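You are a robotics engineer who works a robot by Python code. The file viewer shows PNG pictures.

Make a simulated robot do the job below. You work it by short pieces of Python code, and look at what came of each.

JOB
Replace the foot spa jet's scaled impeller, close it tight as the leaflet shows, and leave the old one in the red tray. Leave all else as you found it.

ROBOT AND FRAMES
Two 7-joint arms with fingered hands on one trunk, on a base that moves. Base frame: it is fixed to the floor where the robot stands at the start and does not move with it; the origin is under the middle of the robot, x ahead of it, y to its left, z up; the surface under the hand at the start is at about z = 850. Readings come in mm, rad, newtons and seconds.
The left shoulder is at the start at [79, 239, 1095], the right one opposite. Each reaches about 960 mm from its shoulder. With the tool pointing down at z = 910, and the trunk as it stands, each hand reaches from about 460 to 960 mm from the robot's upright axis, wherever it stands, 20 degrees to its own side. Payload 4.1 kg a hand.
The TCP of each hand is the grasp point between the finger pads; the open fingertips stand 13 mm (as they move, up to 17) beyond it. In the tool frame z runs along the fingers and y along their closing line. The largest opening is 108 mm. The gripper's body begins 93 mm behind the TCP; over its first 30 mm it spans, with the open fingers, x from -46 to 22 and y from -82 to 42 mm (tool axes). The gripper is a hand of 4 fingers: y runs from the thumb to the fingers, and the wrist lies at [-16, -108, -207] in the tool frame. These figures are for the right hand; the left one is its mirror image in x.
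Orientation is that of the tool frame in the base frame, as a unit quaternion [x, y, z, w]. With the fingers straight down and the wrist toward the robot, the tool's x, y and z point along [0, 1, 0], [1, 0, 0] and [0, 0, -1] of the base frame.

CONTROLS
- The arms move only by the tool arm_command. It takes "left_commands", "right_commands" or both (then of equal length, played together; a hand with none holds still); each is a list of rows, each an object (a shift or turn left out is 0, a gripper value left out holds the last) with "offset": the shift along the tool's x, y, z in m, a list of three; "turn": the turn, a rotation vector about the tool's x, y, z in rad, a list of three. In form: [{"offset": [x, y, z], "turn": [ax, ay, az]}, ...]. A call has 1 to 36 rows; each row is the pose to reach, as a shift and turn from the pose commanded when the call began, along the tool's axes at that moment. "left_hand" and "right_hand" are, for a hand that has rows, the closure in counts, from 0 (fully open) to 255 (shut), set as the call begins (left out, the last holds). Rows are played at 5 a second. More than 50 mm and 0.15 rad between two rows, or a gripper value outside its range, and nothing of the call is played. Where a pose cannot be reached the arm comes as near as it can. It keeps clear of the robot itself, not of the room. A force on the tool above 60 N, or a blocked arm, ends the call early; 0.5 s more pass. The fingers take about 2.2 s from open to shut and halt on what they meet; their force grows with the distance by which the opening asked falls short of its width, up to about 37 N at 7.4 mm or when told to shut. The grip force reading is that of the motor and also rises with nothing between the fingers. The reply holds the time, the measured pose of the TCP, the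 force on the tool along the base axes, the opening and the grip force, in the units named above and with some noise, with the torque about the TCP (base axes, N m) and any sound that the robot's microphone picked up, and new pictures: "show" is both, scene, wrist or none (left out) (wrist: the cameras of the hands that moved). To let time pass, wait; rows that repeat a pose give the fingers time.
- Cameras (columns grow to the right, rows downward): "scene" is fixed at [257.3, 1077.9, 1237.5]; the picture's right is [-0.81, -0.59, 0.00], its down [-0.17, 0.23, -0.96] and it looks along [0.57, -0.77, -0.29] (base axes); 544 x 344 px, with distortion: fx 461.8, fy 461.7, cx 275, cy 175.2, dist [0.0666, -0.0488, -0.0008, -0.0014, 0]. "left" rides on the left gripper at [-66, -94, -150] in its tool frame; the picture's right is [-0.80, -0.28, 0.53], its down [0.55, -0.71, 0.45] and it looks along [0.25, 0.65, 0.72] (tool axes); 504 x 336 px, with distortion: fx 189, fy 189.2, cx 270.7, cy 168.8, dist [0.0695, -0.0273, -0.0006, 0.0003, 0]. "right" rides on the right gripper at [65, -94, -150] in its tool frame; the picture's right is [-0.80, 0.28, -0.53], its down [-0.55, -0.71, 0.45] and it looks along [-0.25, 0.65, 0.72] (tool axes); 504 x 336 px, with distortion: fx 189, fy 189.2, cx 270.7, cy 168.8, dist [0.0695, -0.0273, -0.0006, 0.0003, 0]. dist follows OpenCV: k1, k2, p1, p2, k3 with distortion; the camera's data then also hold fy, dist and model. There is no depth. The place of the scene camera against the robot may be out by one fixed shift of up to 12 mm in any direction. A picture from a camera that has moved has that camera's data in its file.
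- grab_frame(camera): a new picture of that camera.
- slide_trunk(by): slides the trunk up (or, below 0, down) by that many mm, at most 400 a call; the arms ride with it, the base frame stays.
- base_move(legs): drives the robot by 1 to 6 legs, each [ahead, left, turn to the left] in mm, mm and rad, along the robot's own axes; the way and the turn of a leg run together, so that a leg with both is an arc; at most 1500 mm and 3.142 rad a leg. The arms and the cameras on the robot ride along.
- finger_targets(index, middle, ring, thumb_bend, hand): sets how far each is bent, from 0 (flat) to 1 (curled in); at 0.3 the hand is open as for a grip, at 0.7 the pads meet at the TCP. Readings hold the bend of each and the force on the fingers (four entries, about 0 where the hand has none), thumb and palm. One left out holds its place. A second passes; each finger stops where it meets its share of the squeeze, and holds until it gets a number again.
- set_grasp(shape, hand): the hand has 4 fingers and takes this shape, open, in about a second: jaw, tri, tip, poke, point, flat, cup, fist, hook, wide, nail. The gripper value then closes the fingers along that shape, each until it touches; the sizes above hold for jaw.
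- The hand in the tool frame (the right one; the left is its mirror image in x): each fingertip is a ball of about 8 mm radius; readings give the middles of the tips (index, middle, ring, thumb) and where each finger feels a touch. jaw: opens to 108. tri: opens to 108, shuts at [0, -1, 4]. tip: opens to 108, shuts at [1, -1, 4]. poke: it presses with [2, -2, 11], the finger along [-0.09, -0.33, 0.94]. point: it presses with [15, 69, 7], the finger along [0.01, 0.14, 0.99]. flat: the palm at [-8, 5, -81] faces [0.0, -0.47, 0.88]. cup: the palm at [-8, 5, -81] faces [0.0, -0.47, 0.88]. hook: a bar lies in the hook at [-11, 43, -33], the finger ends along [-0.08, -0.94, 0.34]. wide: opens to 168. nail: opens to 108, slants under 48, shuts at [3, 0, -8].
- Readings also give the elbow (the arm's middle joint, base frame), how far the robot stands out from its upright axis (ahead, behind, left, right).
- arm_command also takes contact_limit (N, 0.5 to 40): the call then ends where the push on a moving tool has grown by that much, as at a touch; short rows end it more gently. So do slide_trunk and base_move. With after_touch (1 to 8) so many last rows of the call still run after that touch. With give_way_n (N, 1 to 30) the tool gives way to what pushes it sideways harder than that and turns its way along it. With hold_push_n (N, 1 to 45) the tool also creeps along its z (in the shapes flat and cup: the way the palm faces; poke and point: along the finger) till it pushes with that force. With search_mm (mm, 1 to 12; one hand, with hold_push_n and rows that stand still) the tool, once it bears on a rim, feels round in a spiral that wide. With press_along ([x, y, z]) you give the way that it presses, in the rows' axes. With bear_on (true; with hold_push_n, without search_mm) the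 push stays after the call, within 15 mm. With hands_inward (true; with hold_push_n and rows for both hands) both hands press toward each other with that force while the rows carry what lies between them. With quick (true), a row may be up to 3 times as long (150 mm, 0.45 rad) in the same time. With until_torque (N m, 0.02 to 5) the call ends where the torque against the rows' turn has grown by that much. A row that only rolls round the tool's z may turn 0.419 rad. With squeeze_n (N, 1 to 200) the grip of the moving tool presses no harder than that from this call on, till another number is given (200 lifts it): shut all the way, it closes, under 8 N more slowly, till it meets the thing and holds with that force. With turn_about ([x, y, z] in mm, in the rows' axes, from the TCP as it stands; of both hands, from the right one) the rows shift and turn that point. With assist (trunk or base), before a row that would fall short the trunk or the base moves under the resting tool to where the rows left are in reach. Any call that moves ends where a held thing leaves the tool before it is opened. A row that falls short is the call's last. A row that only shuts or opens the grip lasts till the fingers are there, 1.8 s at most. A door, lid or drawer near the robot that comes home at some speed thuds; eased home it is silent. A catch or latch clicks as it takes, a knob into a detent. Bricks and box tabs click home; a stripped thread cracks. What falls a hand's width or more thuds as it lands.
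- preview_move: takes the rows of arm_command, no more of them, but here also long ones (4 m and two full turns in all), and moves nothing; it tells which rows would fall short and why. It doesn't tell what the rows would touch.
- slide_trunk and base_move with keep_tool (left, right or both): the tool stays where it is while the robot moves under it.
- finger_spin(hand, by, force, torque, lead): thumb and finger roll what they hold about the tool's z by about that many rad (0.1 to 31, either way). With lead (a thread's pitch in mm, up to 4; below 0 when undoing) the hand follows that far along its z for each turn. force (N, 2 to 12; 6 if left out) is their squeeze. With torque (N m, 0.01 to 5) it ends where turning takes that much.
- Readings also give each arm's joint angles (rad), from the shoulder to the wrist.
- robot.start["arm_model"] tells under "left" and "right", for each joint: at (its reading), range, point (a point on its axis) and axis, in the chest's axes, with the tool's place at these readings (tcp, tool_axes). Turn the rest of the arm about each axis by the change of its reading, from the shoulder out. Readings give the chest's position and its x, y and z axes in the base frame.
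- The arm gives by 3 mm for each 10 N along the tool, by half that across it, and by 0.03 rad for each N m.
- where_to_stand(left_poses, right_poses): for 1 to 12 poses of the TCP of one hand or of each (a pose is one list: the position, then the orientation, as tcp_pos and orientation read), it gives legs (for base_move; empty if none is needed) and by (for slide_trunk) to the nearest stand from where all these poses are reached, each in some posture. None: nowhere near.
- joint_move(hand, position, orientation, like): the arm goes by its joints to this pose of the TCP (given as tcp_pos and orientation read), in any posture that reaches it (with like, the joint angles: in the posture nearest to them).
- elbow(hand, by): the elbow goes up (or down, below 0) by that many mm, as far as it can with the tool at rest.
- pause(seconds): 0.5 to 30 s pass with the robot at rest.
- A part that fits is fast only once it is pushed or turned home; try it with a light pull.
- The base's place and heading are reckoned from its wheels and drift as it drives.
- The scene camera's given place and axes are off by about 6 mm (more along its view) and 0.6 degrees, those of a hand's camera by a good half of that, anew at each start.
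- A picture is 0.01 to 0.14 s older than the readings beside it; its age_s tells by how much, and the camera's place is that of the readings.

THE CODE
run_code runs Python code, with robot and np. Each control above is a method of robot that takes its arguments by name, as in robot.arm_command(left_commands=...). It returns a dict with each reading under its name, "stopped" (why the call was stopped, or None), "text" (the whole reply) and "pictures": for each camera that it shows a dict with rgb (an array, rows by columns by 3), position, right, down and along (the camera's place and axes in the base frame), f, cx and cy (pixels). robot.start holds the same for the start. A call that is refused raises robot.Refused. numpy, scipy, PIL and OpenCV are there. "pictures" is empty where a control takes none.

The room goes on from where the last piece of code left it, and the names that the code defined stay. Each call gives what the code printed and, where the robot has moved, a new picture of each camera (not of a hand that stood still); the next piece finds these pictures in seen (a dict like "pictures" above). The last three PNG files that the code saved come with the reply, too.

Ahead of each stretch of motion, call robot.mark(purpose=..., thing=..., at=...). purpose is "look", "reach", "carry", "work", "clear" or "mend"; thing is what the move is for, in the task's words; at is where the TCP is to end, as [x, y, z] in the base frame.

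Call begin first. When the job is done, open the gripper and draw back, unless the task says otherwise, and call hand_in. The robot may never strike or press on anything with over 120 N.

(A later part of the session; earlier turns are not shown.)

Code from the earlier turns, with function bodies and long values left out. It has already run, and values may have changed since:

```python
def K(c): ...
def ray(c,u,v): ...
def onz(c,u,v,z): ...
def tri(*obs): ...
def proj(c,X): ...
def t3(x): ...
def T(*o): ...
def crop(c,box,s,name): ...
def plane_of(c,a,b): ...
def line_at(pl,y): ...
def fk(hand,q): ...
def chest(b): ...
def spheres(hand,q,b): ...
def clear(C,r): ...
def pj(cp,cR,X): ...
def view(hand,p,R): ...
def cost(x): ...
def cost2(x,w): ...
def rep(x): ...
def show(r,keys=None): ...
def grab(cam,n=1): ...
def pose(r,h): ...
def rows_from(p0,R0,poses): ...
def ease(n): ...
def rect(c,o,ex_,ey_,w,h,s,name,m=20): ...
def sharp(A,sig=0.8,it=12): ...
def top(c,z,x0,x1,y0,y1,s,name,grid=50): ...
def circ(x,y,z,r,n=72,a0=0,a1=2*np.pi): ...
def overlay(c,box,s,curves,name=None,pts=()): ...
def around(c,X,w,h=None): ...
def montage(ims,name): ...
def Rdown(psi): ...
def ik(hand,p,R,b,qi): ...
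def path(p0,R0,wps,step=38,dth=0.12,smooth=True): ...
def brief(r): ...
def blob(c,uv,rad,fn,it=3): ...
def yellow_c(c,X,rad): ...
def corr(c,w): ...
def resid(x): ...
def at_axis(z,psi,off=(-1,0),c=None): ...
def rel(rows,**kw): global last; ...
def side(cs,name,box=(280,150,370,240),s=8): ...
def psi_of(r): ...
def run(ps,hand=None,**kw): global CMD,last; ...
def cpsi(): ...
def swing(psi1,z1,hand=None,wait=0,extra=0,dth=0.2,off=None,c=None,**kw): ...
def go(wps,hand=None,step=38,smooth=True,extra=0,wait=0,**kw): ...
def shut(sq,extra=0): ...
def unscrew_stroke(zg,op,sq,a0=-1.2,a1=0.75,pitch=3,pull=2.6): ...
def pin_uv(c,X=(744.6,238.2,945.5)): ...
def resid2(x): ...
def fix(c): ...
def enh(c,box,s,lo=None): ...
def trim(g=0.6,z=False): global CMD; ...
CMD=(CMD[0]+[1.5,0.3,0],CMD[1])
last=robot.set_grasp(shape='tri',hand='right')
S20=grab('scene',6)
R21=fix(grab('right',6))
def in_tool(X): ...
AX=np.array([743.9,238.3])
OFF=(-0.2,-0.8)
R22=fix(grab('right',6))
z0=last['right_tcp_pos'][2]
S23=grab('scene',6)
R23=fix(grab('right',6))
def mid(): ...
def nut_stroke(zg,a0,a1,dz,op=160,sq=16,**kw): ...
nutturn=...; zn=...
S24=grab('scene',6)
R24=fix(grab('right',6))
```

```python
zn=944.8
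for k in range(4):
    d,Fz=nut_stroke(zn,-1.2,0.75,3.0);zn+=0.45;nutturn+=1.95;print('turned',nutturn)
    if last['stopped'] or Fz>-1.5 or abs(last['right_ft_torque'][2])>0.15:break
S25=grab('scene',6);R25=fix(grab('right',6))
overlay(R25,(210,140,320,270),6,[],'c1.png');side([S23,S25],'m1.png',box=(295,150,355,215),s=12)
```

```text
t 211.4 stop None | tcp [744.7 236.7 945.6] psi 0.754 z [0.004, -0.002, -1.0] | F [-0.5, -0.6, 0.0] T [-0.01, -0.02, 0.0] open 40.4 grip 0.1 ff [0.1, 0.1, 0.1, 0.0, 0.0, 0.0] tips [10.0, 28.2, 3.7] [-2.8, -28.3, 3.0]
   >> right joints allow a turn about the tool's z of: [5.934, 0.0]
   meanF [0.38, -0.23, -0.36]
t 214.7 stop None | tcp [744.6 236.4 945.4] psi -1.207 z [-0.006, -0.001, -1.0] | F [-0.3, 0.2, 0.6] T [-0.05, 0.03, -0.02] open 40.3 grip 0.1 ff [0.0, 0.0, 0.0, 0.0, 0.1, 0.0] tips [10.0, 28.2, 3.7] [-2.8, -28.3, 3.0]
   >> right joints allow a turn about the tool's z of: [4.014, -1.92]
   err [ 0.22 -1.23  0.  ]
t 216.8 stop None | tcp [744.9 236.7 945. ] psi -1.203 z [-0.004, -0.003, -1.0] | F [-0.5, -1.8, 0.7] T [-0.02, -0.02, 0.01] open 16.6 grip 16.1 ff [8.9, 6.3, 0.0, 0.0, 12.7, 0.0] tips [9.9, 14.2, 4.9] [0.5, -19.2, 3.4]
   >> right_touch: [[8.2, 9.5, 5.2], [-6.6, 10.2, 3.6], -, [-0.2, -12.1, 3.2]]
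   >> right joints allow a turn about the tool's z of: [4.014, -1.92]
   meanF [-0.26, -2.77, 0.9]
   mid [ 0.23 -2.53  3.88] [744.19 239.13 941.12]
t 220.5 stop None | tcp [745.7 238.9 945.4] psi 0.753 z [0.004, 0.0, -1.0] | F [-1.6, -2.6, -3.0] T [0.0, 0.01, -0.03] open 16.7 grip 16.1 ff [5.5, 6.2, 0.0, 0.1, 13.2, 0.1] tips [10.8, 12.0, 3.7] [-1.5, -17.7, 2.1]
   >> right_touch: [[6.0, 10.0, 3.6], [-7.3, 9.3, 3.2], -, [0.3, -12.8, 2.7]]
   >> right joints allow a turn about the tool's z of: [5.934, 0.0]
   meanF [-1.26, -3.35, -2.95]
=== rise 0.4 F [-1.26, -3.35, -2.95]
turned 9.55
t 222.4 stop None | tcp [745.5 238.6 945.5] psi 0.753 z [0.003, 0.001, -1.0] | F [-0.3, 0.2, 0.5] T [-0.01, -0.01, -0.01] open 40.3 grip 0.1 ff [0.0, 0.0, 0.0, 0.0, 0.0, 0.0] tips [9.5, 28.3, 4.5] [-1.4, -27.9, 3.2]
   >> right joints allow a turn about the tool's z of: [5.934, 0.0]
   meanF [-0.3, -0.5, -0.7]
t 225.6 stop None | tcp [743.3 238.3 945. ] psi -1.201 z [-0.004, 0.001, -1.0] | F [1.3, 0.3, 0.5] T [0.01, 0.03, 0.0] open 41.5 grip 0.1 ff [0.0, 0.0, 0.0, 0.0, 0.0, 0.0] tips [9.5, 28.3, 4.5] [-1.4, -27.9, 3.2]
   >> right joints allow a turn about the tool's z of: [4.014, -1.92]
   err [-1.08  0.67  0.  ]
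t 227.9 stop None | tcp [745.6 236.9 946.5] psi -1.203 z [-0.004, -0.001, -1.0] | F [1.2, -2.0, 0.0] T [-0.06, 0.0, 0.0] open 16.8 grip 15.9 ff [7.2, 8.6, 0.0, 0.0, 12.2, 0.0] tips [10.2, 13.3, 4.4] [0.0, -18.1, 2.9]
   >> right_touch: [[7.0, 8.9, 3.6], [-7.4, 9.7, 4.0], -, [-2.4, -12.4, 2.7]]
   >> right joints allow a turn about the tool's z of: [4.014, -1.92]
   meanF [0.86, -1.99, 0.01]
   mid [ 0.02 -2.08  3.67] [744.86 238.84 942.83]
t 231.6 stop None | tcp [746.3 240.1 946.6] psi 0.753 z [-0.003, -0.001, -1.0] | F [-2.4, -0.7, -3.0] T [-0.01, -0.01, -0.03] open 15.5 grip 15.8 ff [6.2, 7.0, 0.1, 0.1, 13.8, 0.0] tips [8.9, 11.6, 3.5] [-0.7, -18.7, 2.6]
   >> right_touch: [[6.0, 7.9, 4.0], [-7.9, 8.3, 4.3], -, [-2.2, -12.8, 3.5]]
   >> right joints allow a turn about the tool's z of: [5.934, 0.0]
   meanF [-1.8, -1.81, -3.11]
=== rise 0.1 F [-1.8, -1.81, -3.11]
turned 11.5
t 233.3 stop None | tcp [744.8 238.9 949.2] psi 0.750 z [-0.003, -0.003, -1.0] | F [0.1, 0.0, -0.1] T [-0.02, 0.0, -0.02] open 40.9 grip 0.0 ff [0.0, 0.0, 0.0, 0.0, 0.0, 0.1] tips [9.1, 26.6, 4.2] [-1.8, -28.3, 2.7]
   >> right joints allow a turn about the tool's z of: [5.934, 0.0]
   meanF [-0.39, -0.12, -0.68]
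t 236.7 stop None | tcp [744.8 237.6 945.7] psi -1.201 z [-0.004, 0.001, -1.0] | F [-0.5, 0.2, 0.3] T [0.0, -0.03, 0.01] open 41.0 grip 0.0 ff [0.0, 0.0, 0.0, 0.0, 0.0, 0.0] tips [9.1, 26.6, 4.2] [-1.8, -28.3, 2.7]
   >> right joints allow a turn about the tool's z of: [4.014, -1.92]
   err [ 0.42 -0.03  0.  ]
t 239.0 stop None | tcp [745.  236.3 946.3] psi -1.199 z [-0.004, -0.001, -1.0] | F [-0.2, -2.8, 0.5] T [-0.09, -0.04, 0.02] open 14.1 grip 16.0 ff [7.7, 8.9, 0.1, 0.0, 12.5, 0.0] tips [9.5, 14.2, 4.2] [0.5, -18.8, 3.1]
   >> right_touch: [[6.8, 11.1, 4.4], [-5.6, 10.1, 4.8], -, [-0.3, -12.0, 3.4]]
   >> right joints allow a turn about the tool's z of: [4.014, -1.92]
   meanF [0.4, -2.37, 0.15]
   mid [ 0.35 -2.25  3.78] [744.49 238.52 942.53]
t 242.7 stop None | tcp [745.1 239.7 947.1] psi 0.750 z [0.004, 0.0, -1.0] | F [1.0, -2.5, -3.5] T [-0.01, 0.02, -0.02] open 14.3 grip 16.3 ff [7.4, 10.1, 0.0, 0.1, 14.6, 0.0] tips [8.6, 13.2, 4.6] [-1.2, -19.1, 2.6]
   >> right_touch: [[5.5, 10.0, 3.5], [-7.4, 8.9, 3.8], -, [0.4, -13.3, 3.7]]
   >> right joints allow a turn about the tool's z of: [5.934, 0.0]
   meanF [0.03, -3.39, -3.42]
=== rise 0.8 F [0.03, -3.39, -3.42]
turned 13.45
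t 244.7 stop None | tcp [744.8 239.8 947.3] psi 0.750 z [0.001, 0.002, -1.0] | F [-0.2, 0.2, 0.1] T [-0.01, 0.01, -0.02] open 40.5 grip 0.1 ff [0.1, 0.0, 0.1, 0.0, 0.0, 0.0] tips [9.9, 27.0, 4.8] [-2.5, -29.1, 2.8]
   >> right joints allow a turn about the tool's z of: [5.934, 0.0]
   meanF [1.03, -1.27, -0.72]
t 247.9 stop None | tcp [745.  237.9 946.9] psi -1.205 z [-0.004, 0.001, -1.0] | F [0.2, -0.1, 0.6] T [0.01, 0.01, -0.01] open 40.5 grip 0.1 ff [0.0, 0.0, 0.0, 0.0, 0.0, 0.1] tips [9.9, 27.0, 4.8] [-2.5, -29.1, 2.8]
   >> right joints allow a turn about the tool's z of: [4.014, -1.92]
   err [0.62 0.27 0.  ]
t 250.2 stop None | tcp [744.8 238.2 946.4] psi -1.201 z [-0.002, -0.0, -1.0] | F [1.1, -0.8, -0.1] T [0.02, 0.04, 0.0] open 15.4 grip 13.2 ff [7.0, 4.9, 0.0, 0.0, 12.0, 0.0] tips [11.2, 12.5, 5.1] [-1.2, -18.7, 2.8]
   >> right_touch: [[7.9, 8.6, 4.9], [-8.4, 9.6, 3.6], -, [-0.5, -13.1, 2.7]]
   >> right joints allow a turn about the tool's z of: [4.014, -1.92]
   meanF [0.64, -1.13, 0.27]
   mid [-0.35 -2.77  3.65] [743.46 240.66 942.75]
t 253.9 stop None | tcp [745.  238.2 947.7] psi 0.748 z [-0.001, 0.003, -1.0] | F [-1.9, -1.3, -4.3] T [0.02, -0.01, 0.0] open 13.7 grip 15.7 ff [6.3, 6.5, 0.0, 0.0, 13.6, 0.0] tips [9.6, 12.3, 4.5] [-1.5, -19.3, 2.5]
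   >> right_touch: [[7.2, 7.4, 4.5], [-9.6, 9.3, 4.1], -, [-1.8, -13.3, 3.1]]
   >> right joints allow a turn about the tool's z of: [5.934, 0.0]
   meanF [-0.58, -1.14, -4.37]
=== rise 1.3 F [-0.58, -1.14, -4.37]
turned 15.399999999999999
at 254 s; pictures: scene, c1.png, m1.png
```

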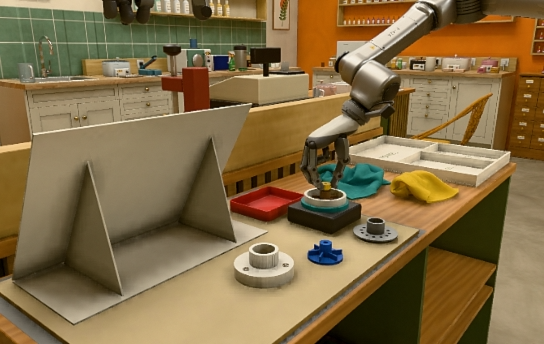

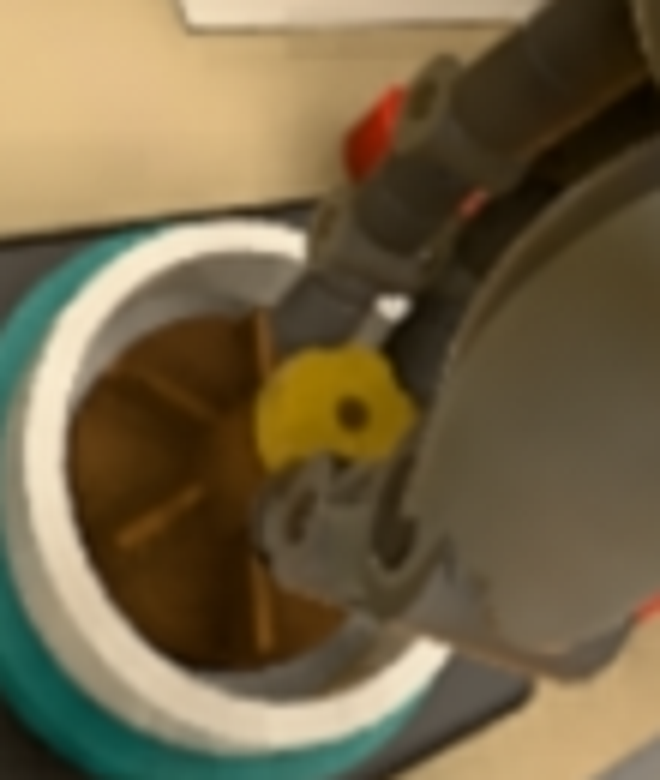

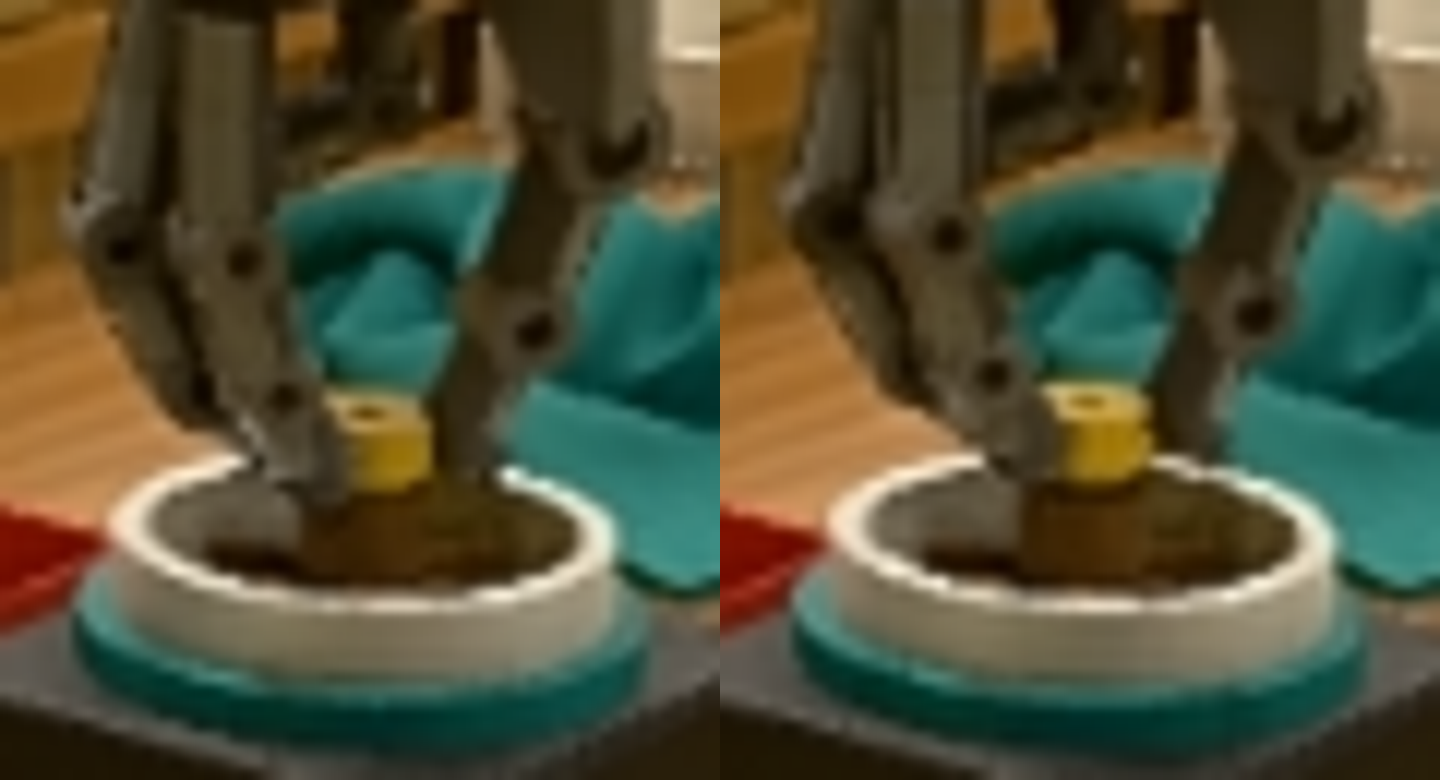

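```python
import io,contextlib
def quiet(fn,*a,**k):
    b=io.StringIO()
    with contextlib.redirect_stdout(b): out=fn(*a,**k)
    ls=b.getvalue().split('\n')
    for l in ls:
        if ('>>' in l and 'right_touch' not in l and 'joints allow' not in l) or l.startswith('==='): print(l)
    print([l for l in ls if l.startswith('t ')][-1]);return out
zn=945.9
for k in range(5):
    d,Fz=quiet(nut_stroke,zn,-1.2,0.75,3.0);zn+=0.31;nutturn+=1.95;print('turned',nutturn)
    if last['stopped'] or Fz>-1.5 or abs(last['right_ft_torque'][2])>0.15:break
S26=grab('scene',6);R26=fix(grab('right',6))
overlay(R26,(210,140,320,270),6,[],'c1.png');side([S23,S26],'m1.png',box=(295,150,355,215),s=12)
```

```text
=== rise 1.4 F [-0.02, -4.14, -1.94]
t 265.1 stop None | tcp [746.4 238.3 947.4] psi 0.752 z [0.0, 0.0, -1.0] | F [0.4, -5.2, -1.3] T [-0.02, -0.01, -0.01] open 15.3 grip 15.8 ff [6.4, 8.1, 0.0, 0.0, 13.7, 0.0] tips [9.4, 14.2, 4.5] [0.2, -18.1, 2.8]
turned 17.349999999999998
=== rise 0.9 F [2.4, -3.5, -2.4]
t 276.4 stop None | tcp [745.4 239.2 947.4] psi 0.752 z [-0.002, 0.001, -1.0] | F [2.3, -4.3, -2.1] T [0.04, -0.04, -0.05] open 15.1 grip 15.7 ff [6.0, 7.5, 0.0, 0.1, 13.4, 0.1] tips [10.2, 13.1, 4.9] [-1.1, -19.3, 3.0]
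turned 19.299999999999997
=== rise -0.7 F [-2.15, -1.94, -4.33]
t 287.5 stop None | tcp [744.9 237.4 947.1] psi 0.752 z [0.002, -0.001, -1.0] | F [-1.0, -1.7, -3.7] T [0.01, -0.02, -0.04] open 15.8 grip 15.8 ff [7.2, 7.7, 0.1, 0.0, 14.3, 0.1] tips [9.5, 14.6, 2.4] [0.2, -17.5, 3.3]
turned 21.249999999999996
=== rise 0.9 F [2.76, -1.59, -1.91]
t 299.4 stop None | tcp [746.2 237.4 948.4] psi 0.752 z [0.003, 0.001, -1.0] | F [3.6, -2.0, -3.1] T [0.0, -0.02, -0.03] open 14.0 grip 16.5 ff [10.1, 6.2, 0.1, 0.1, 13.7, 0.0] tips [9.0, 14.1, 5.3] [-0.8, -18.6, 2.5]
turned 23.199999999999996
=== rise 0.7 F [0.44, -3.87, -1.81]
t 311.3 stop None | tcp [745.6 239.1 948. ] psi 0.750 z [0.004, -0.002, -1.0] | F [0.9, -3.4, -1.3] T [-0.03, 0.02, 0.01] open 15.4 grip 15.8 ff [7.3, 9.9, 0.1, 0.0, 14.3, 0.0] tips [8.9, 13.6, 3.2] [-1.5, -18.5, 3.3]
turned 25.149999999999995
at 311 s; pictures: scene, c1.png, m1.png
```

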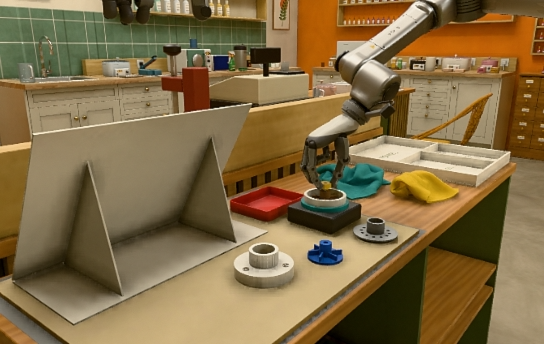

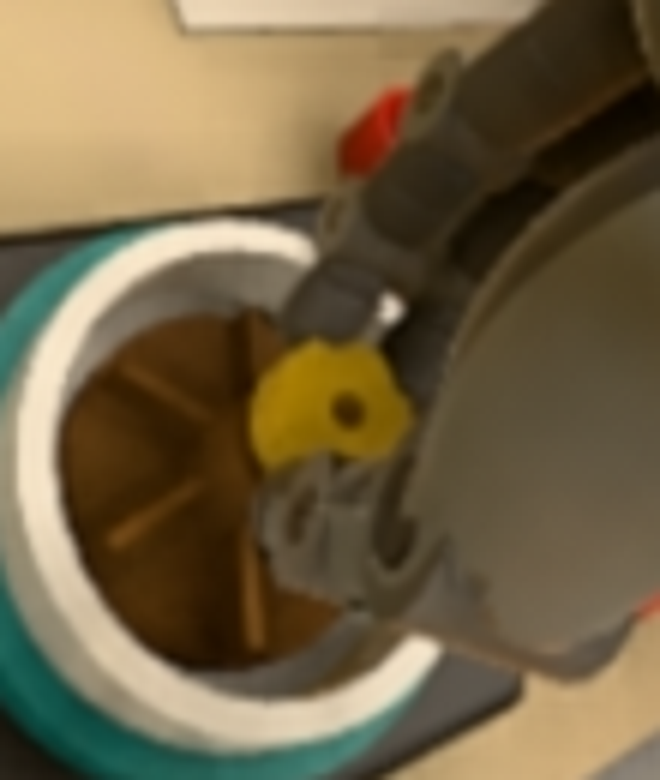

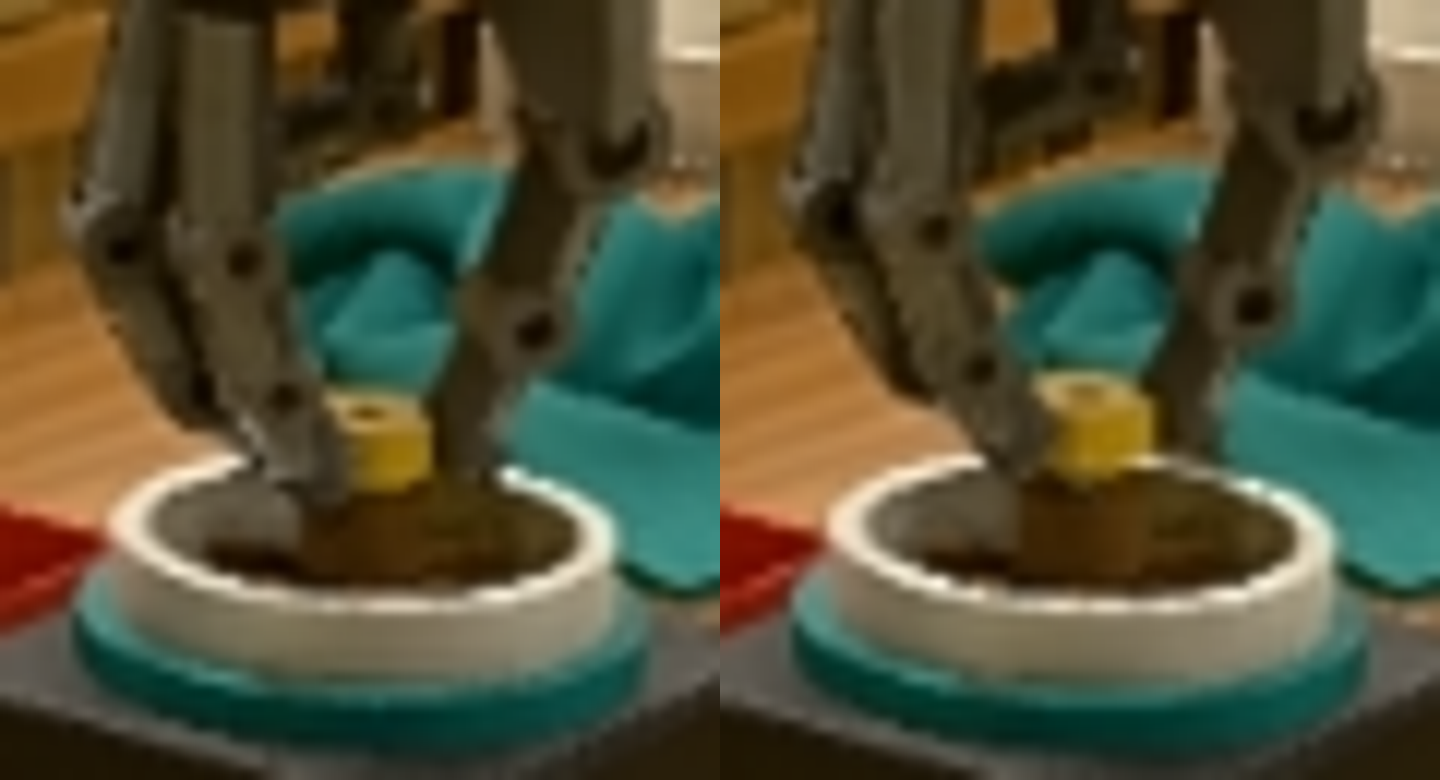

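```python
z0=last['right_tcp_pos'][2]
p,R=CMD
run([(p+[0,0,1.5],R),(p+[0,0,3],R),(p+[0,0,3],R),(p+[0,0,3],R)])
print('rise',last['right_tcp_pos'][2]-z0)
S27=grab('scene',6);side([S26,S27],'m1.png',box=(295,150,355,215),s=12)
```

```text
t 312.6 stop None | tcp [744.9 238.3 950.1] psi 0.752 z [0.003, 0.001, -1.0] | F [3.5, -3.7, -9.6] T [-0.01, -0.05, -0.01] open 15.2 grip 15.6 ff [6.9, 10.4, 0.1, 0.0, 12.8, 0.1] tips [8.9, 14.0, 4.0] [-0.4, -18.1, 2.6]
   >> right_touch: [[5.7, 9.8, 4.2], [-6.2, 9.3, 5.0], -, [-0.9, -12.4, 2.8]]
   >> right joints allow a turn about the tool's z of: [5.934, 0.0]
   meanF [2.79, -3.29, -9.03]
rise 2.1000000000000227
at 313 s; pictures: scene, m1.png
```

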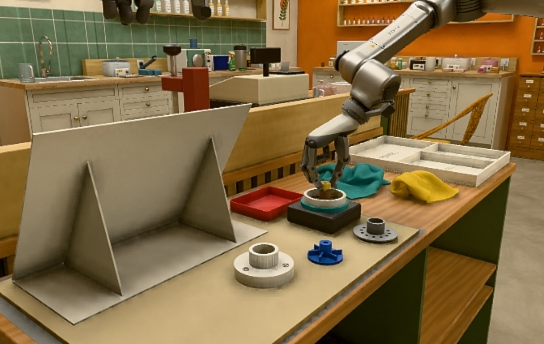

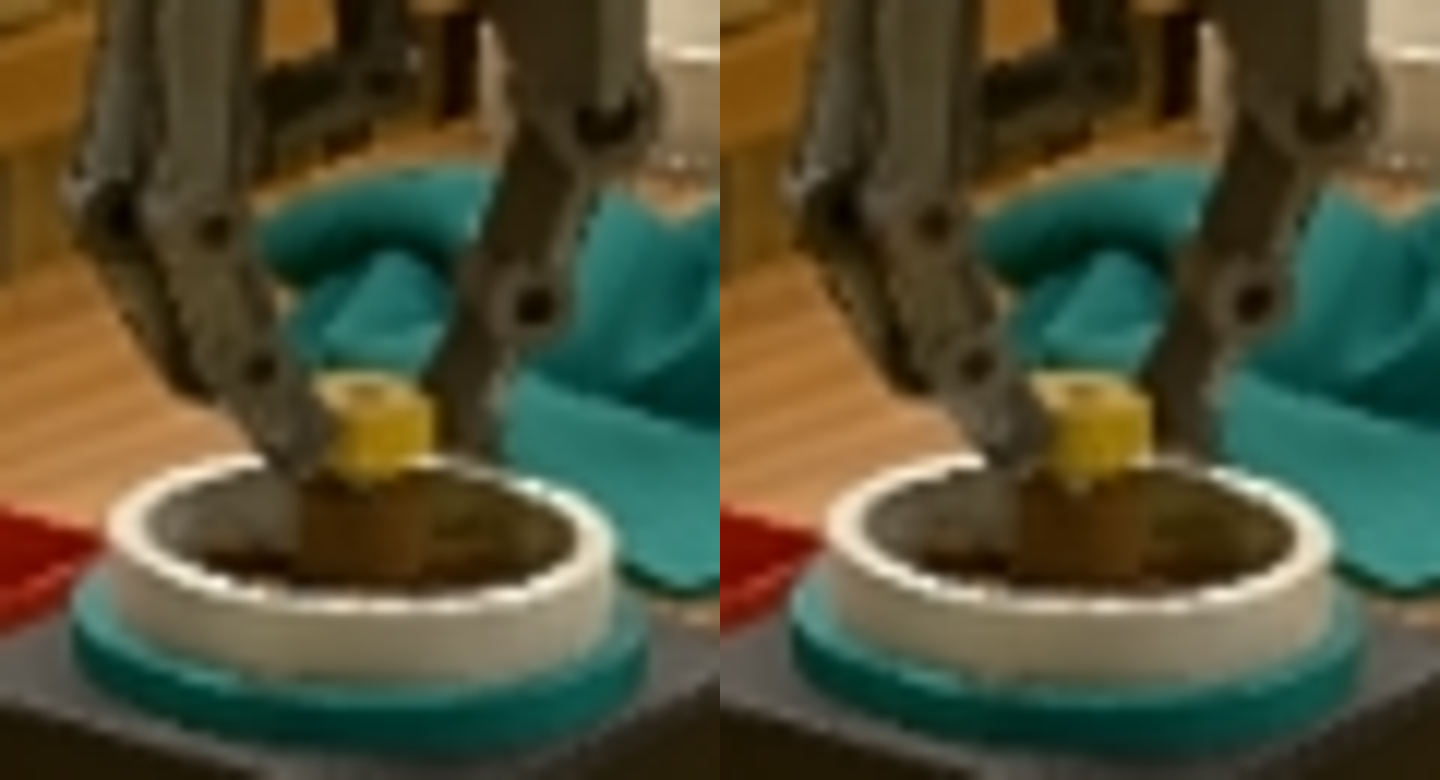

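```python
zn=947.6
for k in range(6):
    d,Fz=quiet(nut_stroke,zn,-1.2,0.75,3.6);zn+=0.31;nutturn+=1.95;print('turned',nutturn)
    if last['stopped'] or Fz>-1.3 or abs(last['right_ft_torque'][2])>0.15:break
S28=grab('scene',6);R28=fix(grab('right',6))
overlay(R28,(210,140,320,270),6,[],'c1.png');side([S26,S28],'m1.png',box=(295,150,355,215),s=12)
```

```text
=== rise 5.3 F [-0.34, 0.18, 0.28]
t 324.2 stop None | tcp [744.9 239.2 952.9] psi 0.752 z [0.002, -0.001, -1.0] | F [-0.2, 0.6, -1.1] T [0.0, 0.02, -0.01] open 16.0 grip 11.2 ff [4.7, 5.3, 0.0, 0.1, 9.0, 0.0] tips [9.9, 15.5, 3.9] [0.6, -17.3, 3.3]
turned 27.099999999999994
at 324 s; pictures: scene, c1.png, m1.png
```

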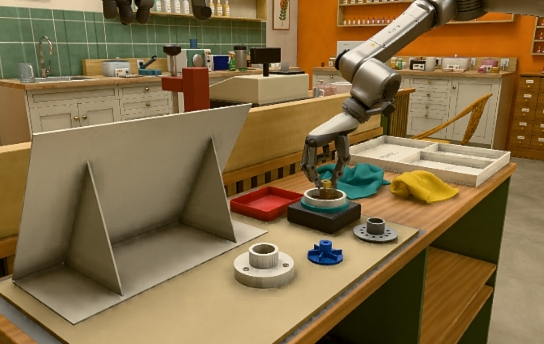

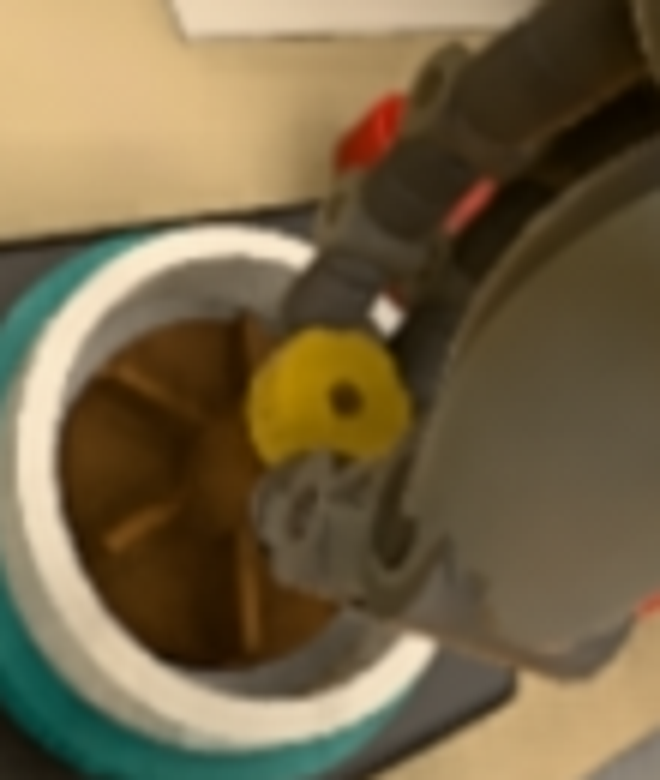

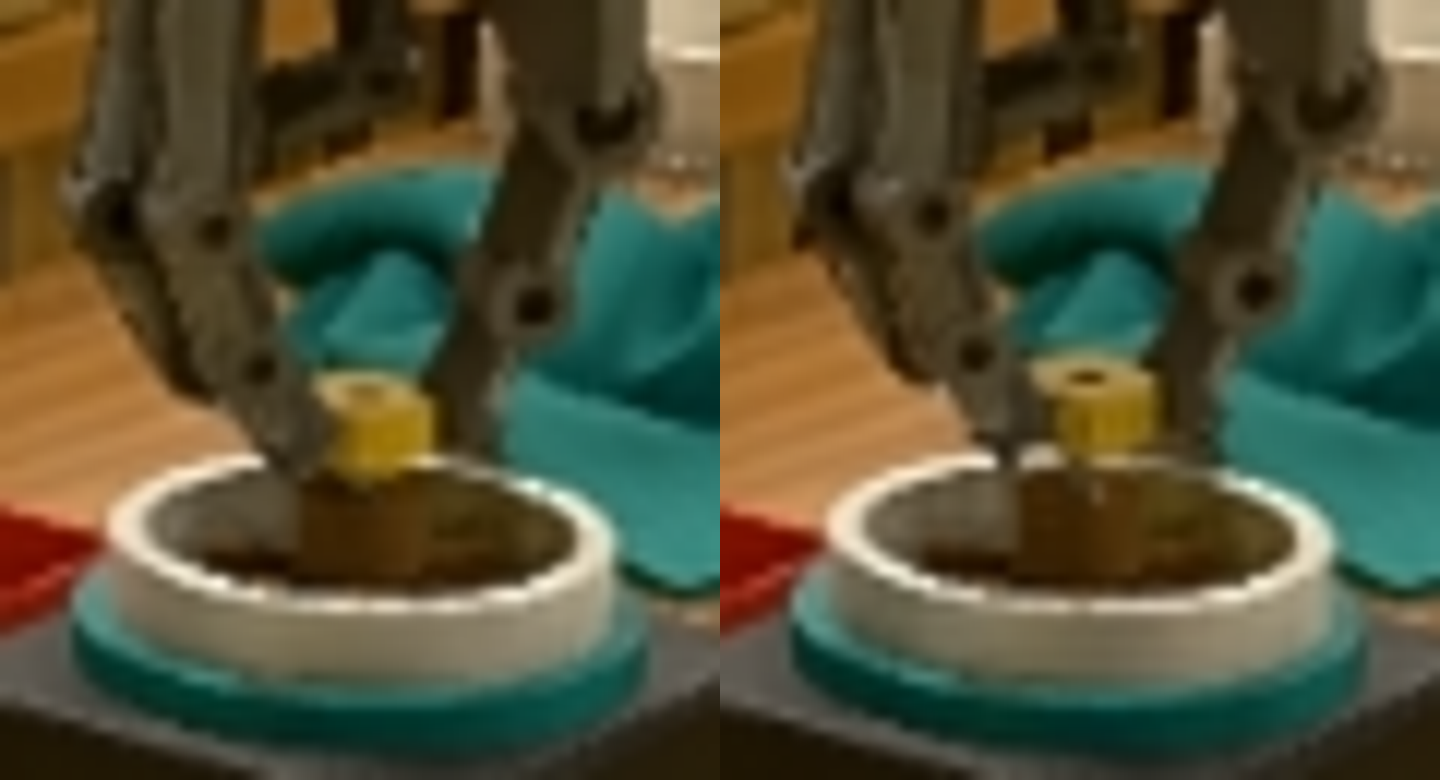

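```python
nutFree=pose(last,'right');RnutFree=R28
robot.mark(purpose='carry',thing="impeller's nut",at=[745,358,870])
p,R=CMD
run([(p+[0,0,d],R) for d in (3,7,12,18)],255,squeeze_n=16,contact_limit=5)
R29=fix(grab('right',6));S29=grab('scene',6)
if not last['stopped']:
    go([((744,300,968),Rdown(0.5)),((745,345,945),Rdown(0.3)),((745,358,905),Rdown(0.25)),((745,358,882),Rdown(0.25))],step=22)
if not last['stopped']:
    p,R=CMD
    run([(p-[0,0,d],R) for d in (4,7,10,12,14,16,18)],contact_limit=2)
R30=fix(grab('right',6));S30=grab('scene',6)
montage([overlay(c,(210,140,320,270),6,[]) for c in (R29,R30)],'c1.png');side([S29,S30],'m1.png',box=(250,150,360,260),s=7)
```

```text
t 325.6 stop None | tcp [744.1 239.6 970.1] psi 0.752 z [0.002, -0.001, -1.0] | F [-0.4, -0.3, 0.7] T [0.02, 0.01, 0.0] open 16.0 grip 11.6 ff [4.6, 4.2, 0.0, 0.0, 8.6, 0.0] tips [9.9, 15.5, 3.9] [0.6, -17.3, 3.3]
   >> right_touch: [[8.4, 10.1, 4.2], [-7.0, 7.3, 4.2], -, [1.1, -12.4, 2.7]]
   >> right joints allow a turn about the tool's z of: [5.934, 0.0]
t 328.2 stop None | tcp [745.7 355.8 881.8] psi 0.248 z [-0.001, -0.004, -1.0] | F [0.1, -0.8, -0.8] T [0.0, -0.01, 0.01] open 16.5 grip 11.2 ff [5.4, 5.3, 0.0, 0.0, 9.1, 0.0] tips [9.1, 14.7, 3.6] [0.6, -17.3, 3.3]
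   >> right_touch: [[7.7, 10.1, 4.4], [-6.0, 7.9, 4.0], -, [0.9, -11.5, 3.6]]
   >> right joints allow a turn about the tool's z of: [1.571, -0.524]
t 329.8 stop stopped in row 5 (right hand): the force on the tool changed by as much as was asked; the commanded pose now lies on the row's line, as far along as the tool got | tcp [746.5 357.3 871. ] psi 0.248 z [0.0, -0.003, -1.0] | F [0.1, -0.3, 1.6] T [-0.01, 0.01, 0.0] open 16.8 grip 12.4 ff [6.4, 6.3, 0.1, 0.0, 10.0, 0.0] tips [9.1, 14.7, 3.6] [0.6, -17.3, 3.3]
   >> right_touch: [[7.7, 11.0, 4.2], [-6.1, 7.7, 4.0], -, [1.1, -12.0, 3.1]]
   >> right joints allow a turn about the tool's z of: [1.571, -0.524]
   >> stopped in row 5 (right hand): the force on the tool changed by as much as was asked; the commanded pose now lies on the row's line, as far along as the tool got
   resync [746.49 357.35 870.52]
at 330 s; pictures: scene, right, c1.png, m1.png
```

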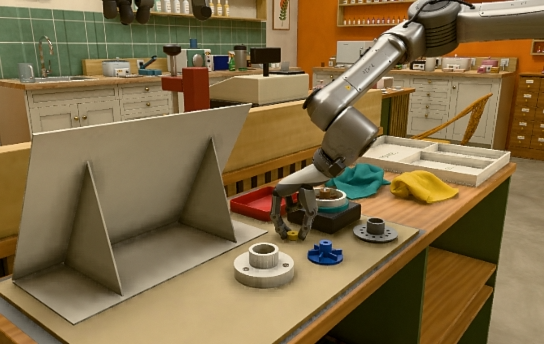

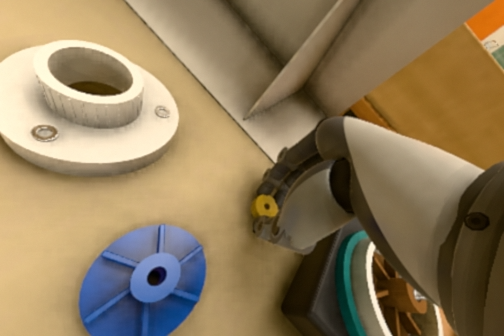

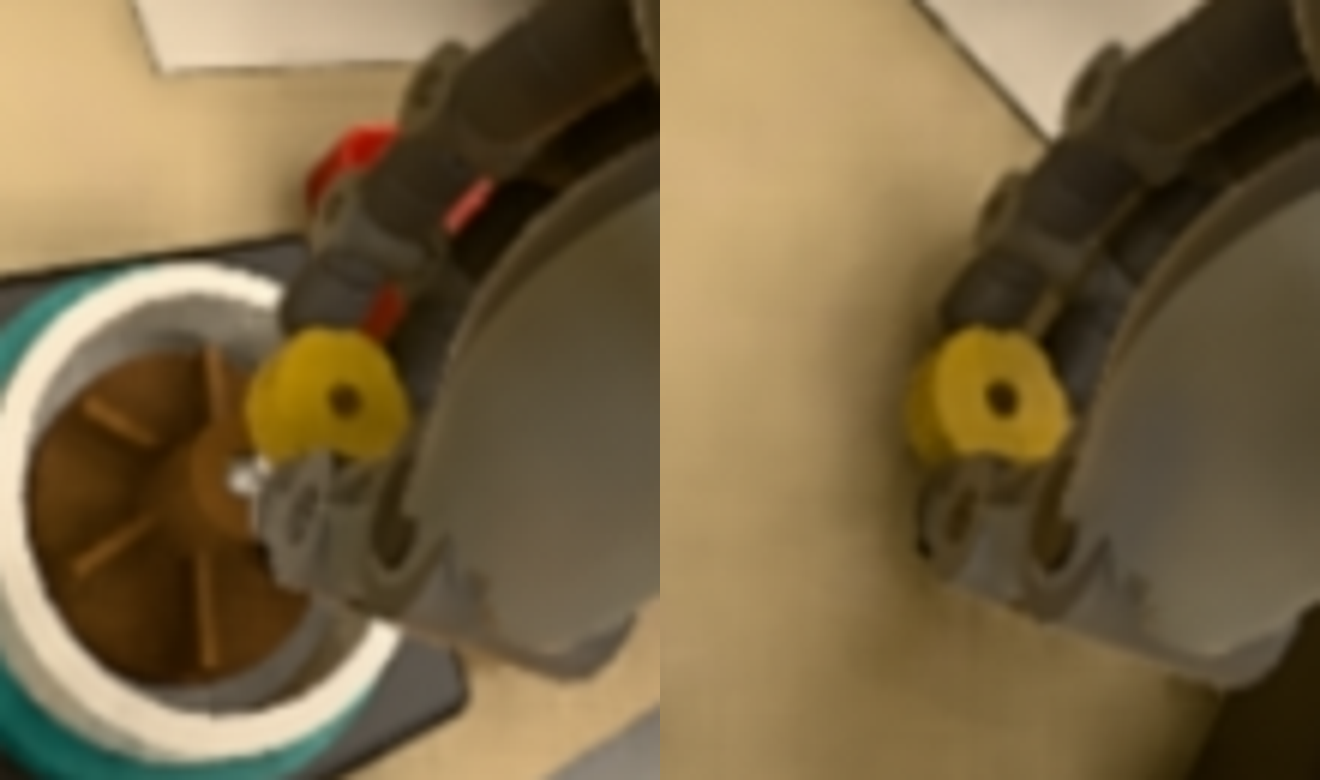

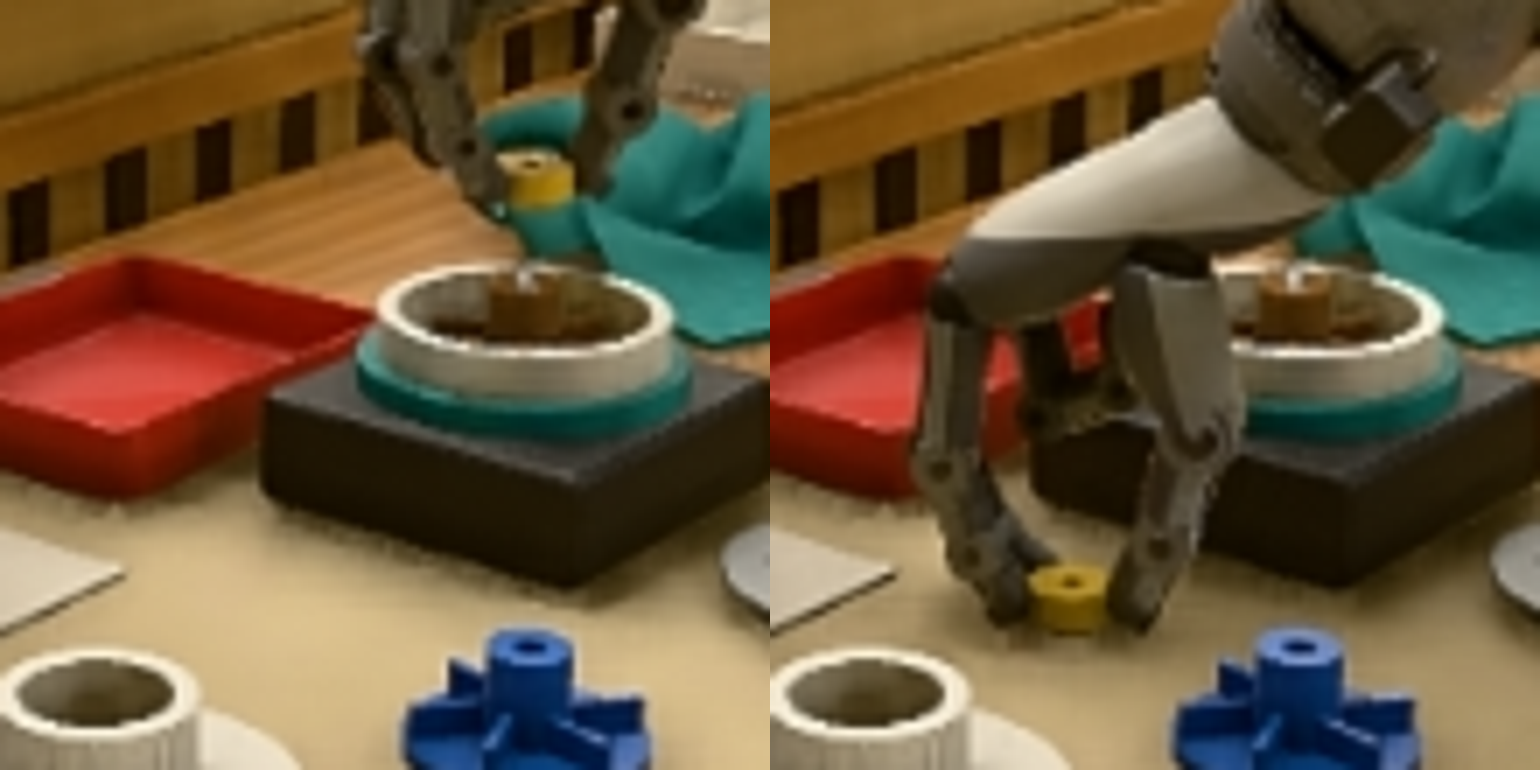

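```python
nutPlace=pose(last,'right');nutMid=mid()
robot.mark(purpose='clear',thing="impeller's nut",at=[746,357,905])
run([CMD],170)
R31=fix(grab('right',4))
robot.mark(purpose='reach',thing='old impeller',at=[744,238,931])
p,R=CMD
go([(p+[0,0,40],R),((746,335,950),Rdown(0.2)),((745,275,968),Rdown(0.12)),at_axis(958,0.1,OFF)],step=30,extra=1)
R32=fix(grab('right',8));S32=grab('scene',6)
cv=[circ(*AX,933.5,11.5),circ(*AX,921,45),circ(*AX,921,39)]
montage([overlay(R31,(210,140,320,270),6,[]),overlay(R32,(190,140,320,290),6,cv)],'c1.png');side([S32],'m1.png',box=(250,150,360,260),s=8)
```

```text
t 331.2 stop None | tcp [746.5 357.4 870.9] psi 0.248 z [0.0, -0.003, -1.0] | F [-0.3, -0.8, 0.2] T [-0.03, -0.01, -0.01] open 38.5 grip 3.2 ff [0.2, 0.0, 0.0, 0.0, 0.2, 0.0] tips [8.2, 25.7, 3.5] [-1.9, -26.7, 2.6]
   >> right_touch: [[14.2, 27.4, 12.9], -, -, -]
   >> right joints allow a turn about the tool's z of: [1.571, -0.524]
   meanF [-0.5, -0.31, 0.86]
t 332.0 stop stopped in row 2 (right hand): the held thing left the tool; the commanded pose is now the measured one | tcp [746.2 359.2 880.8] psi 0.248 z [-0.001, -0.004, -1.0] | F [-0.1, -0.2, -0.7] T [0.0, 0.02, 0.0] open 32.7 grip 0.1 ff [0.1, 0.1, 0.0, 0.0, 0.1, 0.1] tips [10.0, 25.9, 3.6] [-2.5, -25.3, 3.0]
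   >> right joints allow a turn about the tool's z of: [1.571, -0.524]
   >> stopped in row 2 (right hand): the held thing left the tool; the commanded pose is now the measured one
   resync [746.22 359.23 881.01]
at 332 s; pictures: scene, right, c1.png, m1.png
```

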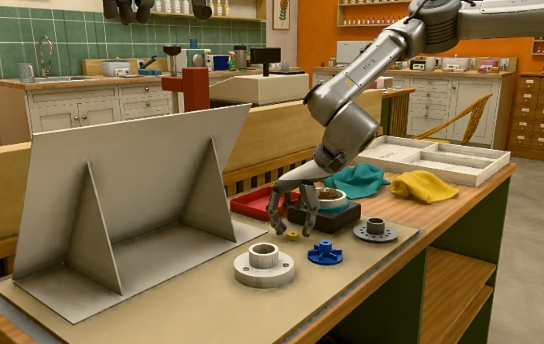

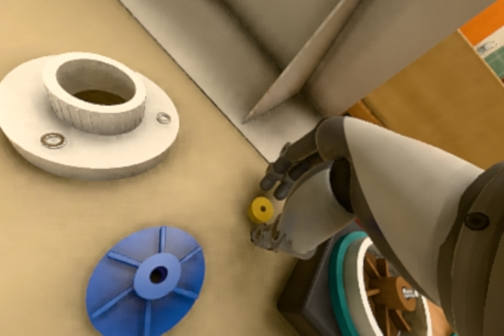

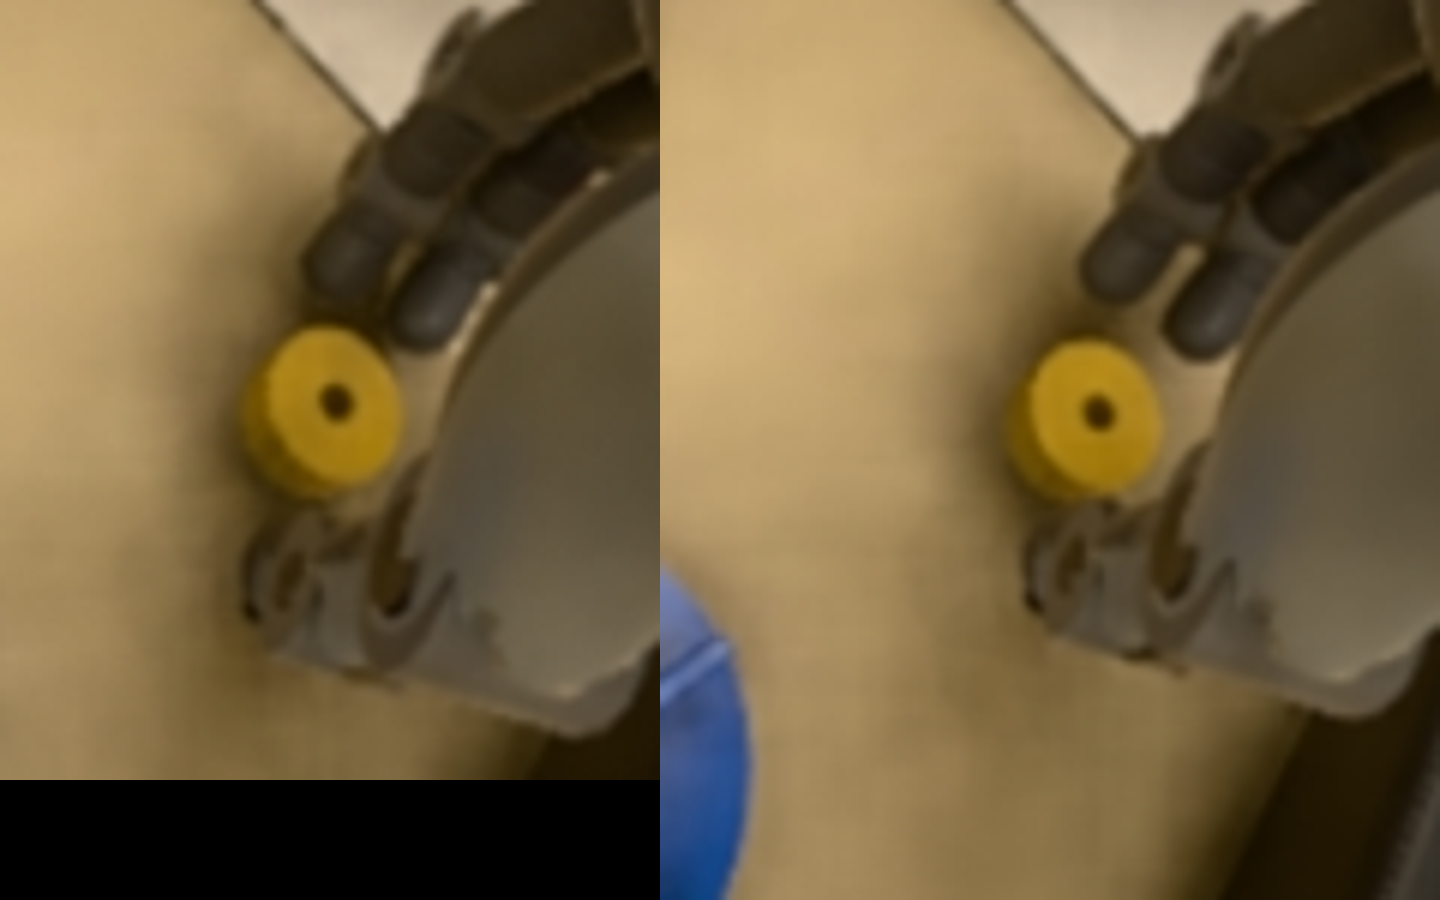

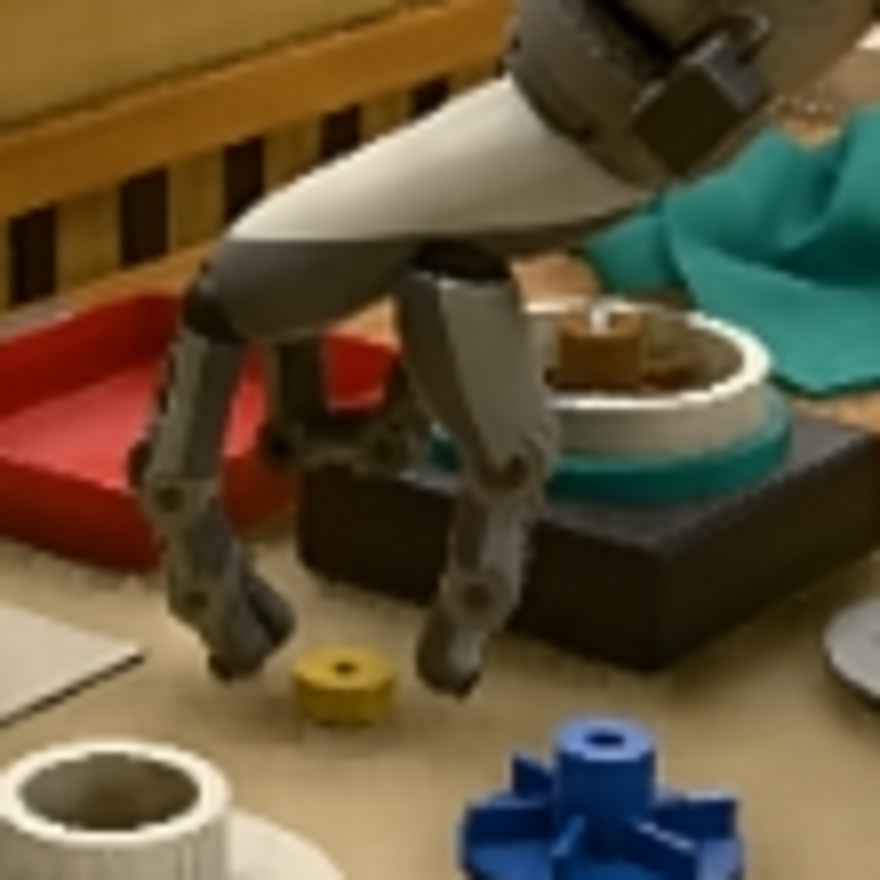

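```python
Rnut=R32
robot.mark(purpose='reach',thing='old impeller',at=[744,238,931])
p,R=CMD
go([(p+[0,0,32],R),((746,335,950),Rdown(0.2)),((745,275,968),Rdown(0.12)),at_axis(958,0.1,OFF)],step=30,extra=1)
R32=fix(grab('right',8));S32=grab('scene',6)
cv=[circ(*AX,933.5,11.5),circ(*AX,921,45),circ(*AX,921,39)]
overlay(R32,(190,140,320,290),8,cv,'c1.png');side([S32],'m1.png',box=(250,150,360,260),s=8)
```

```text
t 334.3 stop None | tcp [744.6 237.3 958.8] psi 0.108 z [0.005, 0.003, -1.0] | F [-0.3, 0.0, 0.2] T [-0.01, -0.02, -0.03] open 34.1 grip 0.0 ff [0.0, 0.0, 0.1, 0.0, 0.1, 0.0] tips [10.0, 25.9, 3.6] [-2.5, -25.3, 3.0]
   >> right joints allow a turn about the tool's z of: [5.236, -0.698]
at 334 s; pictures: scene, right, c1.png, m1.png
```

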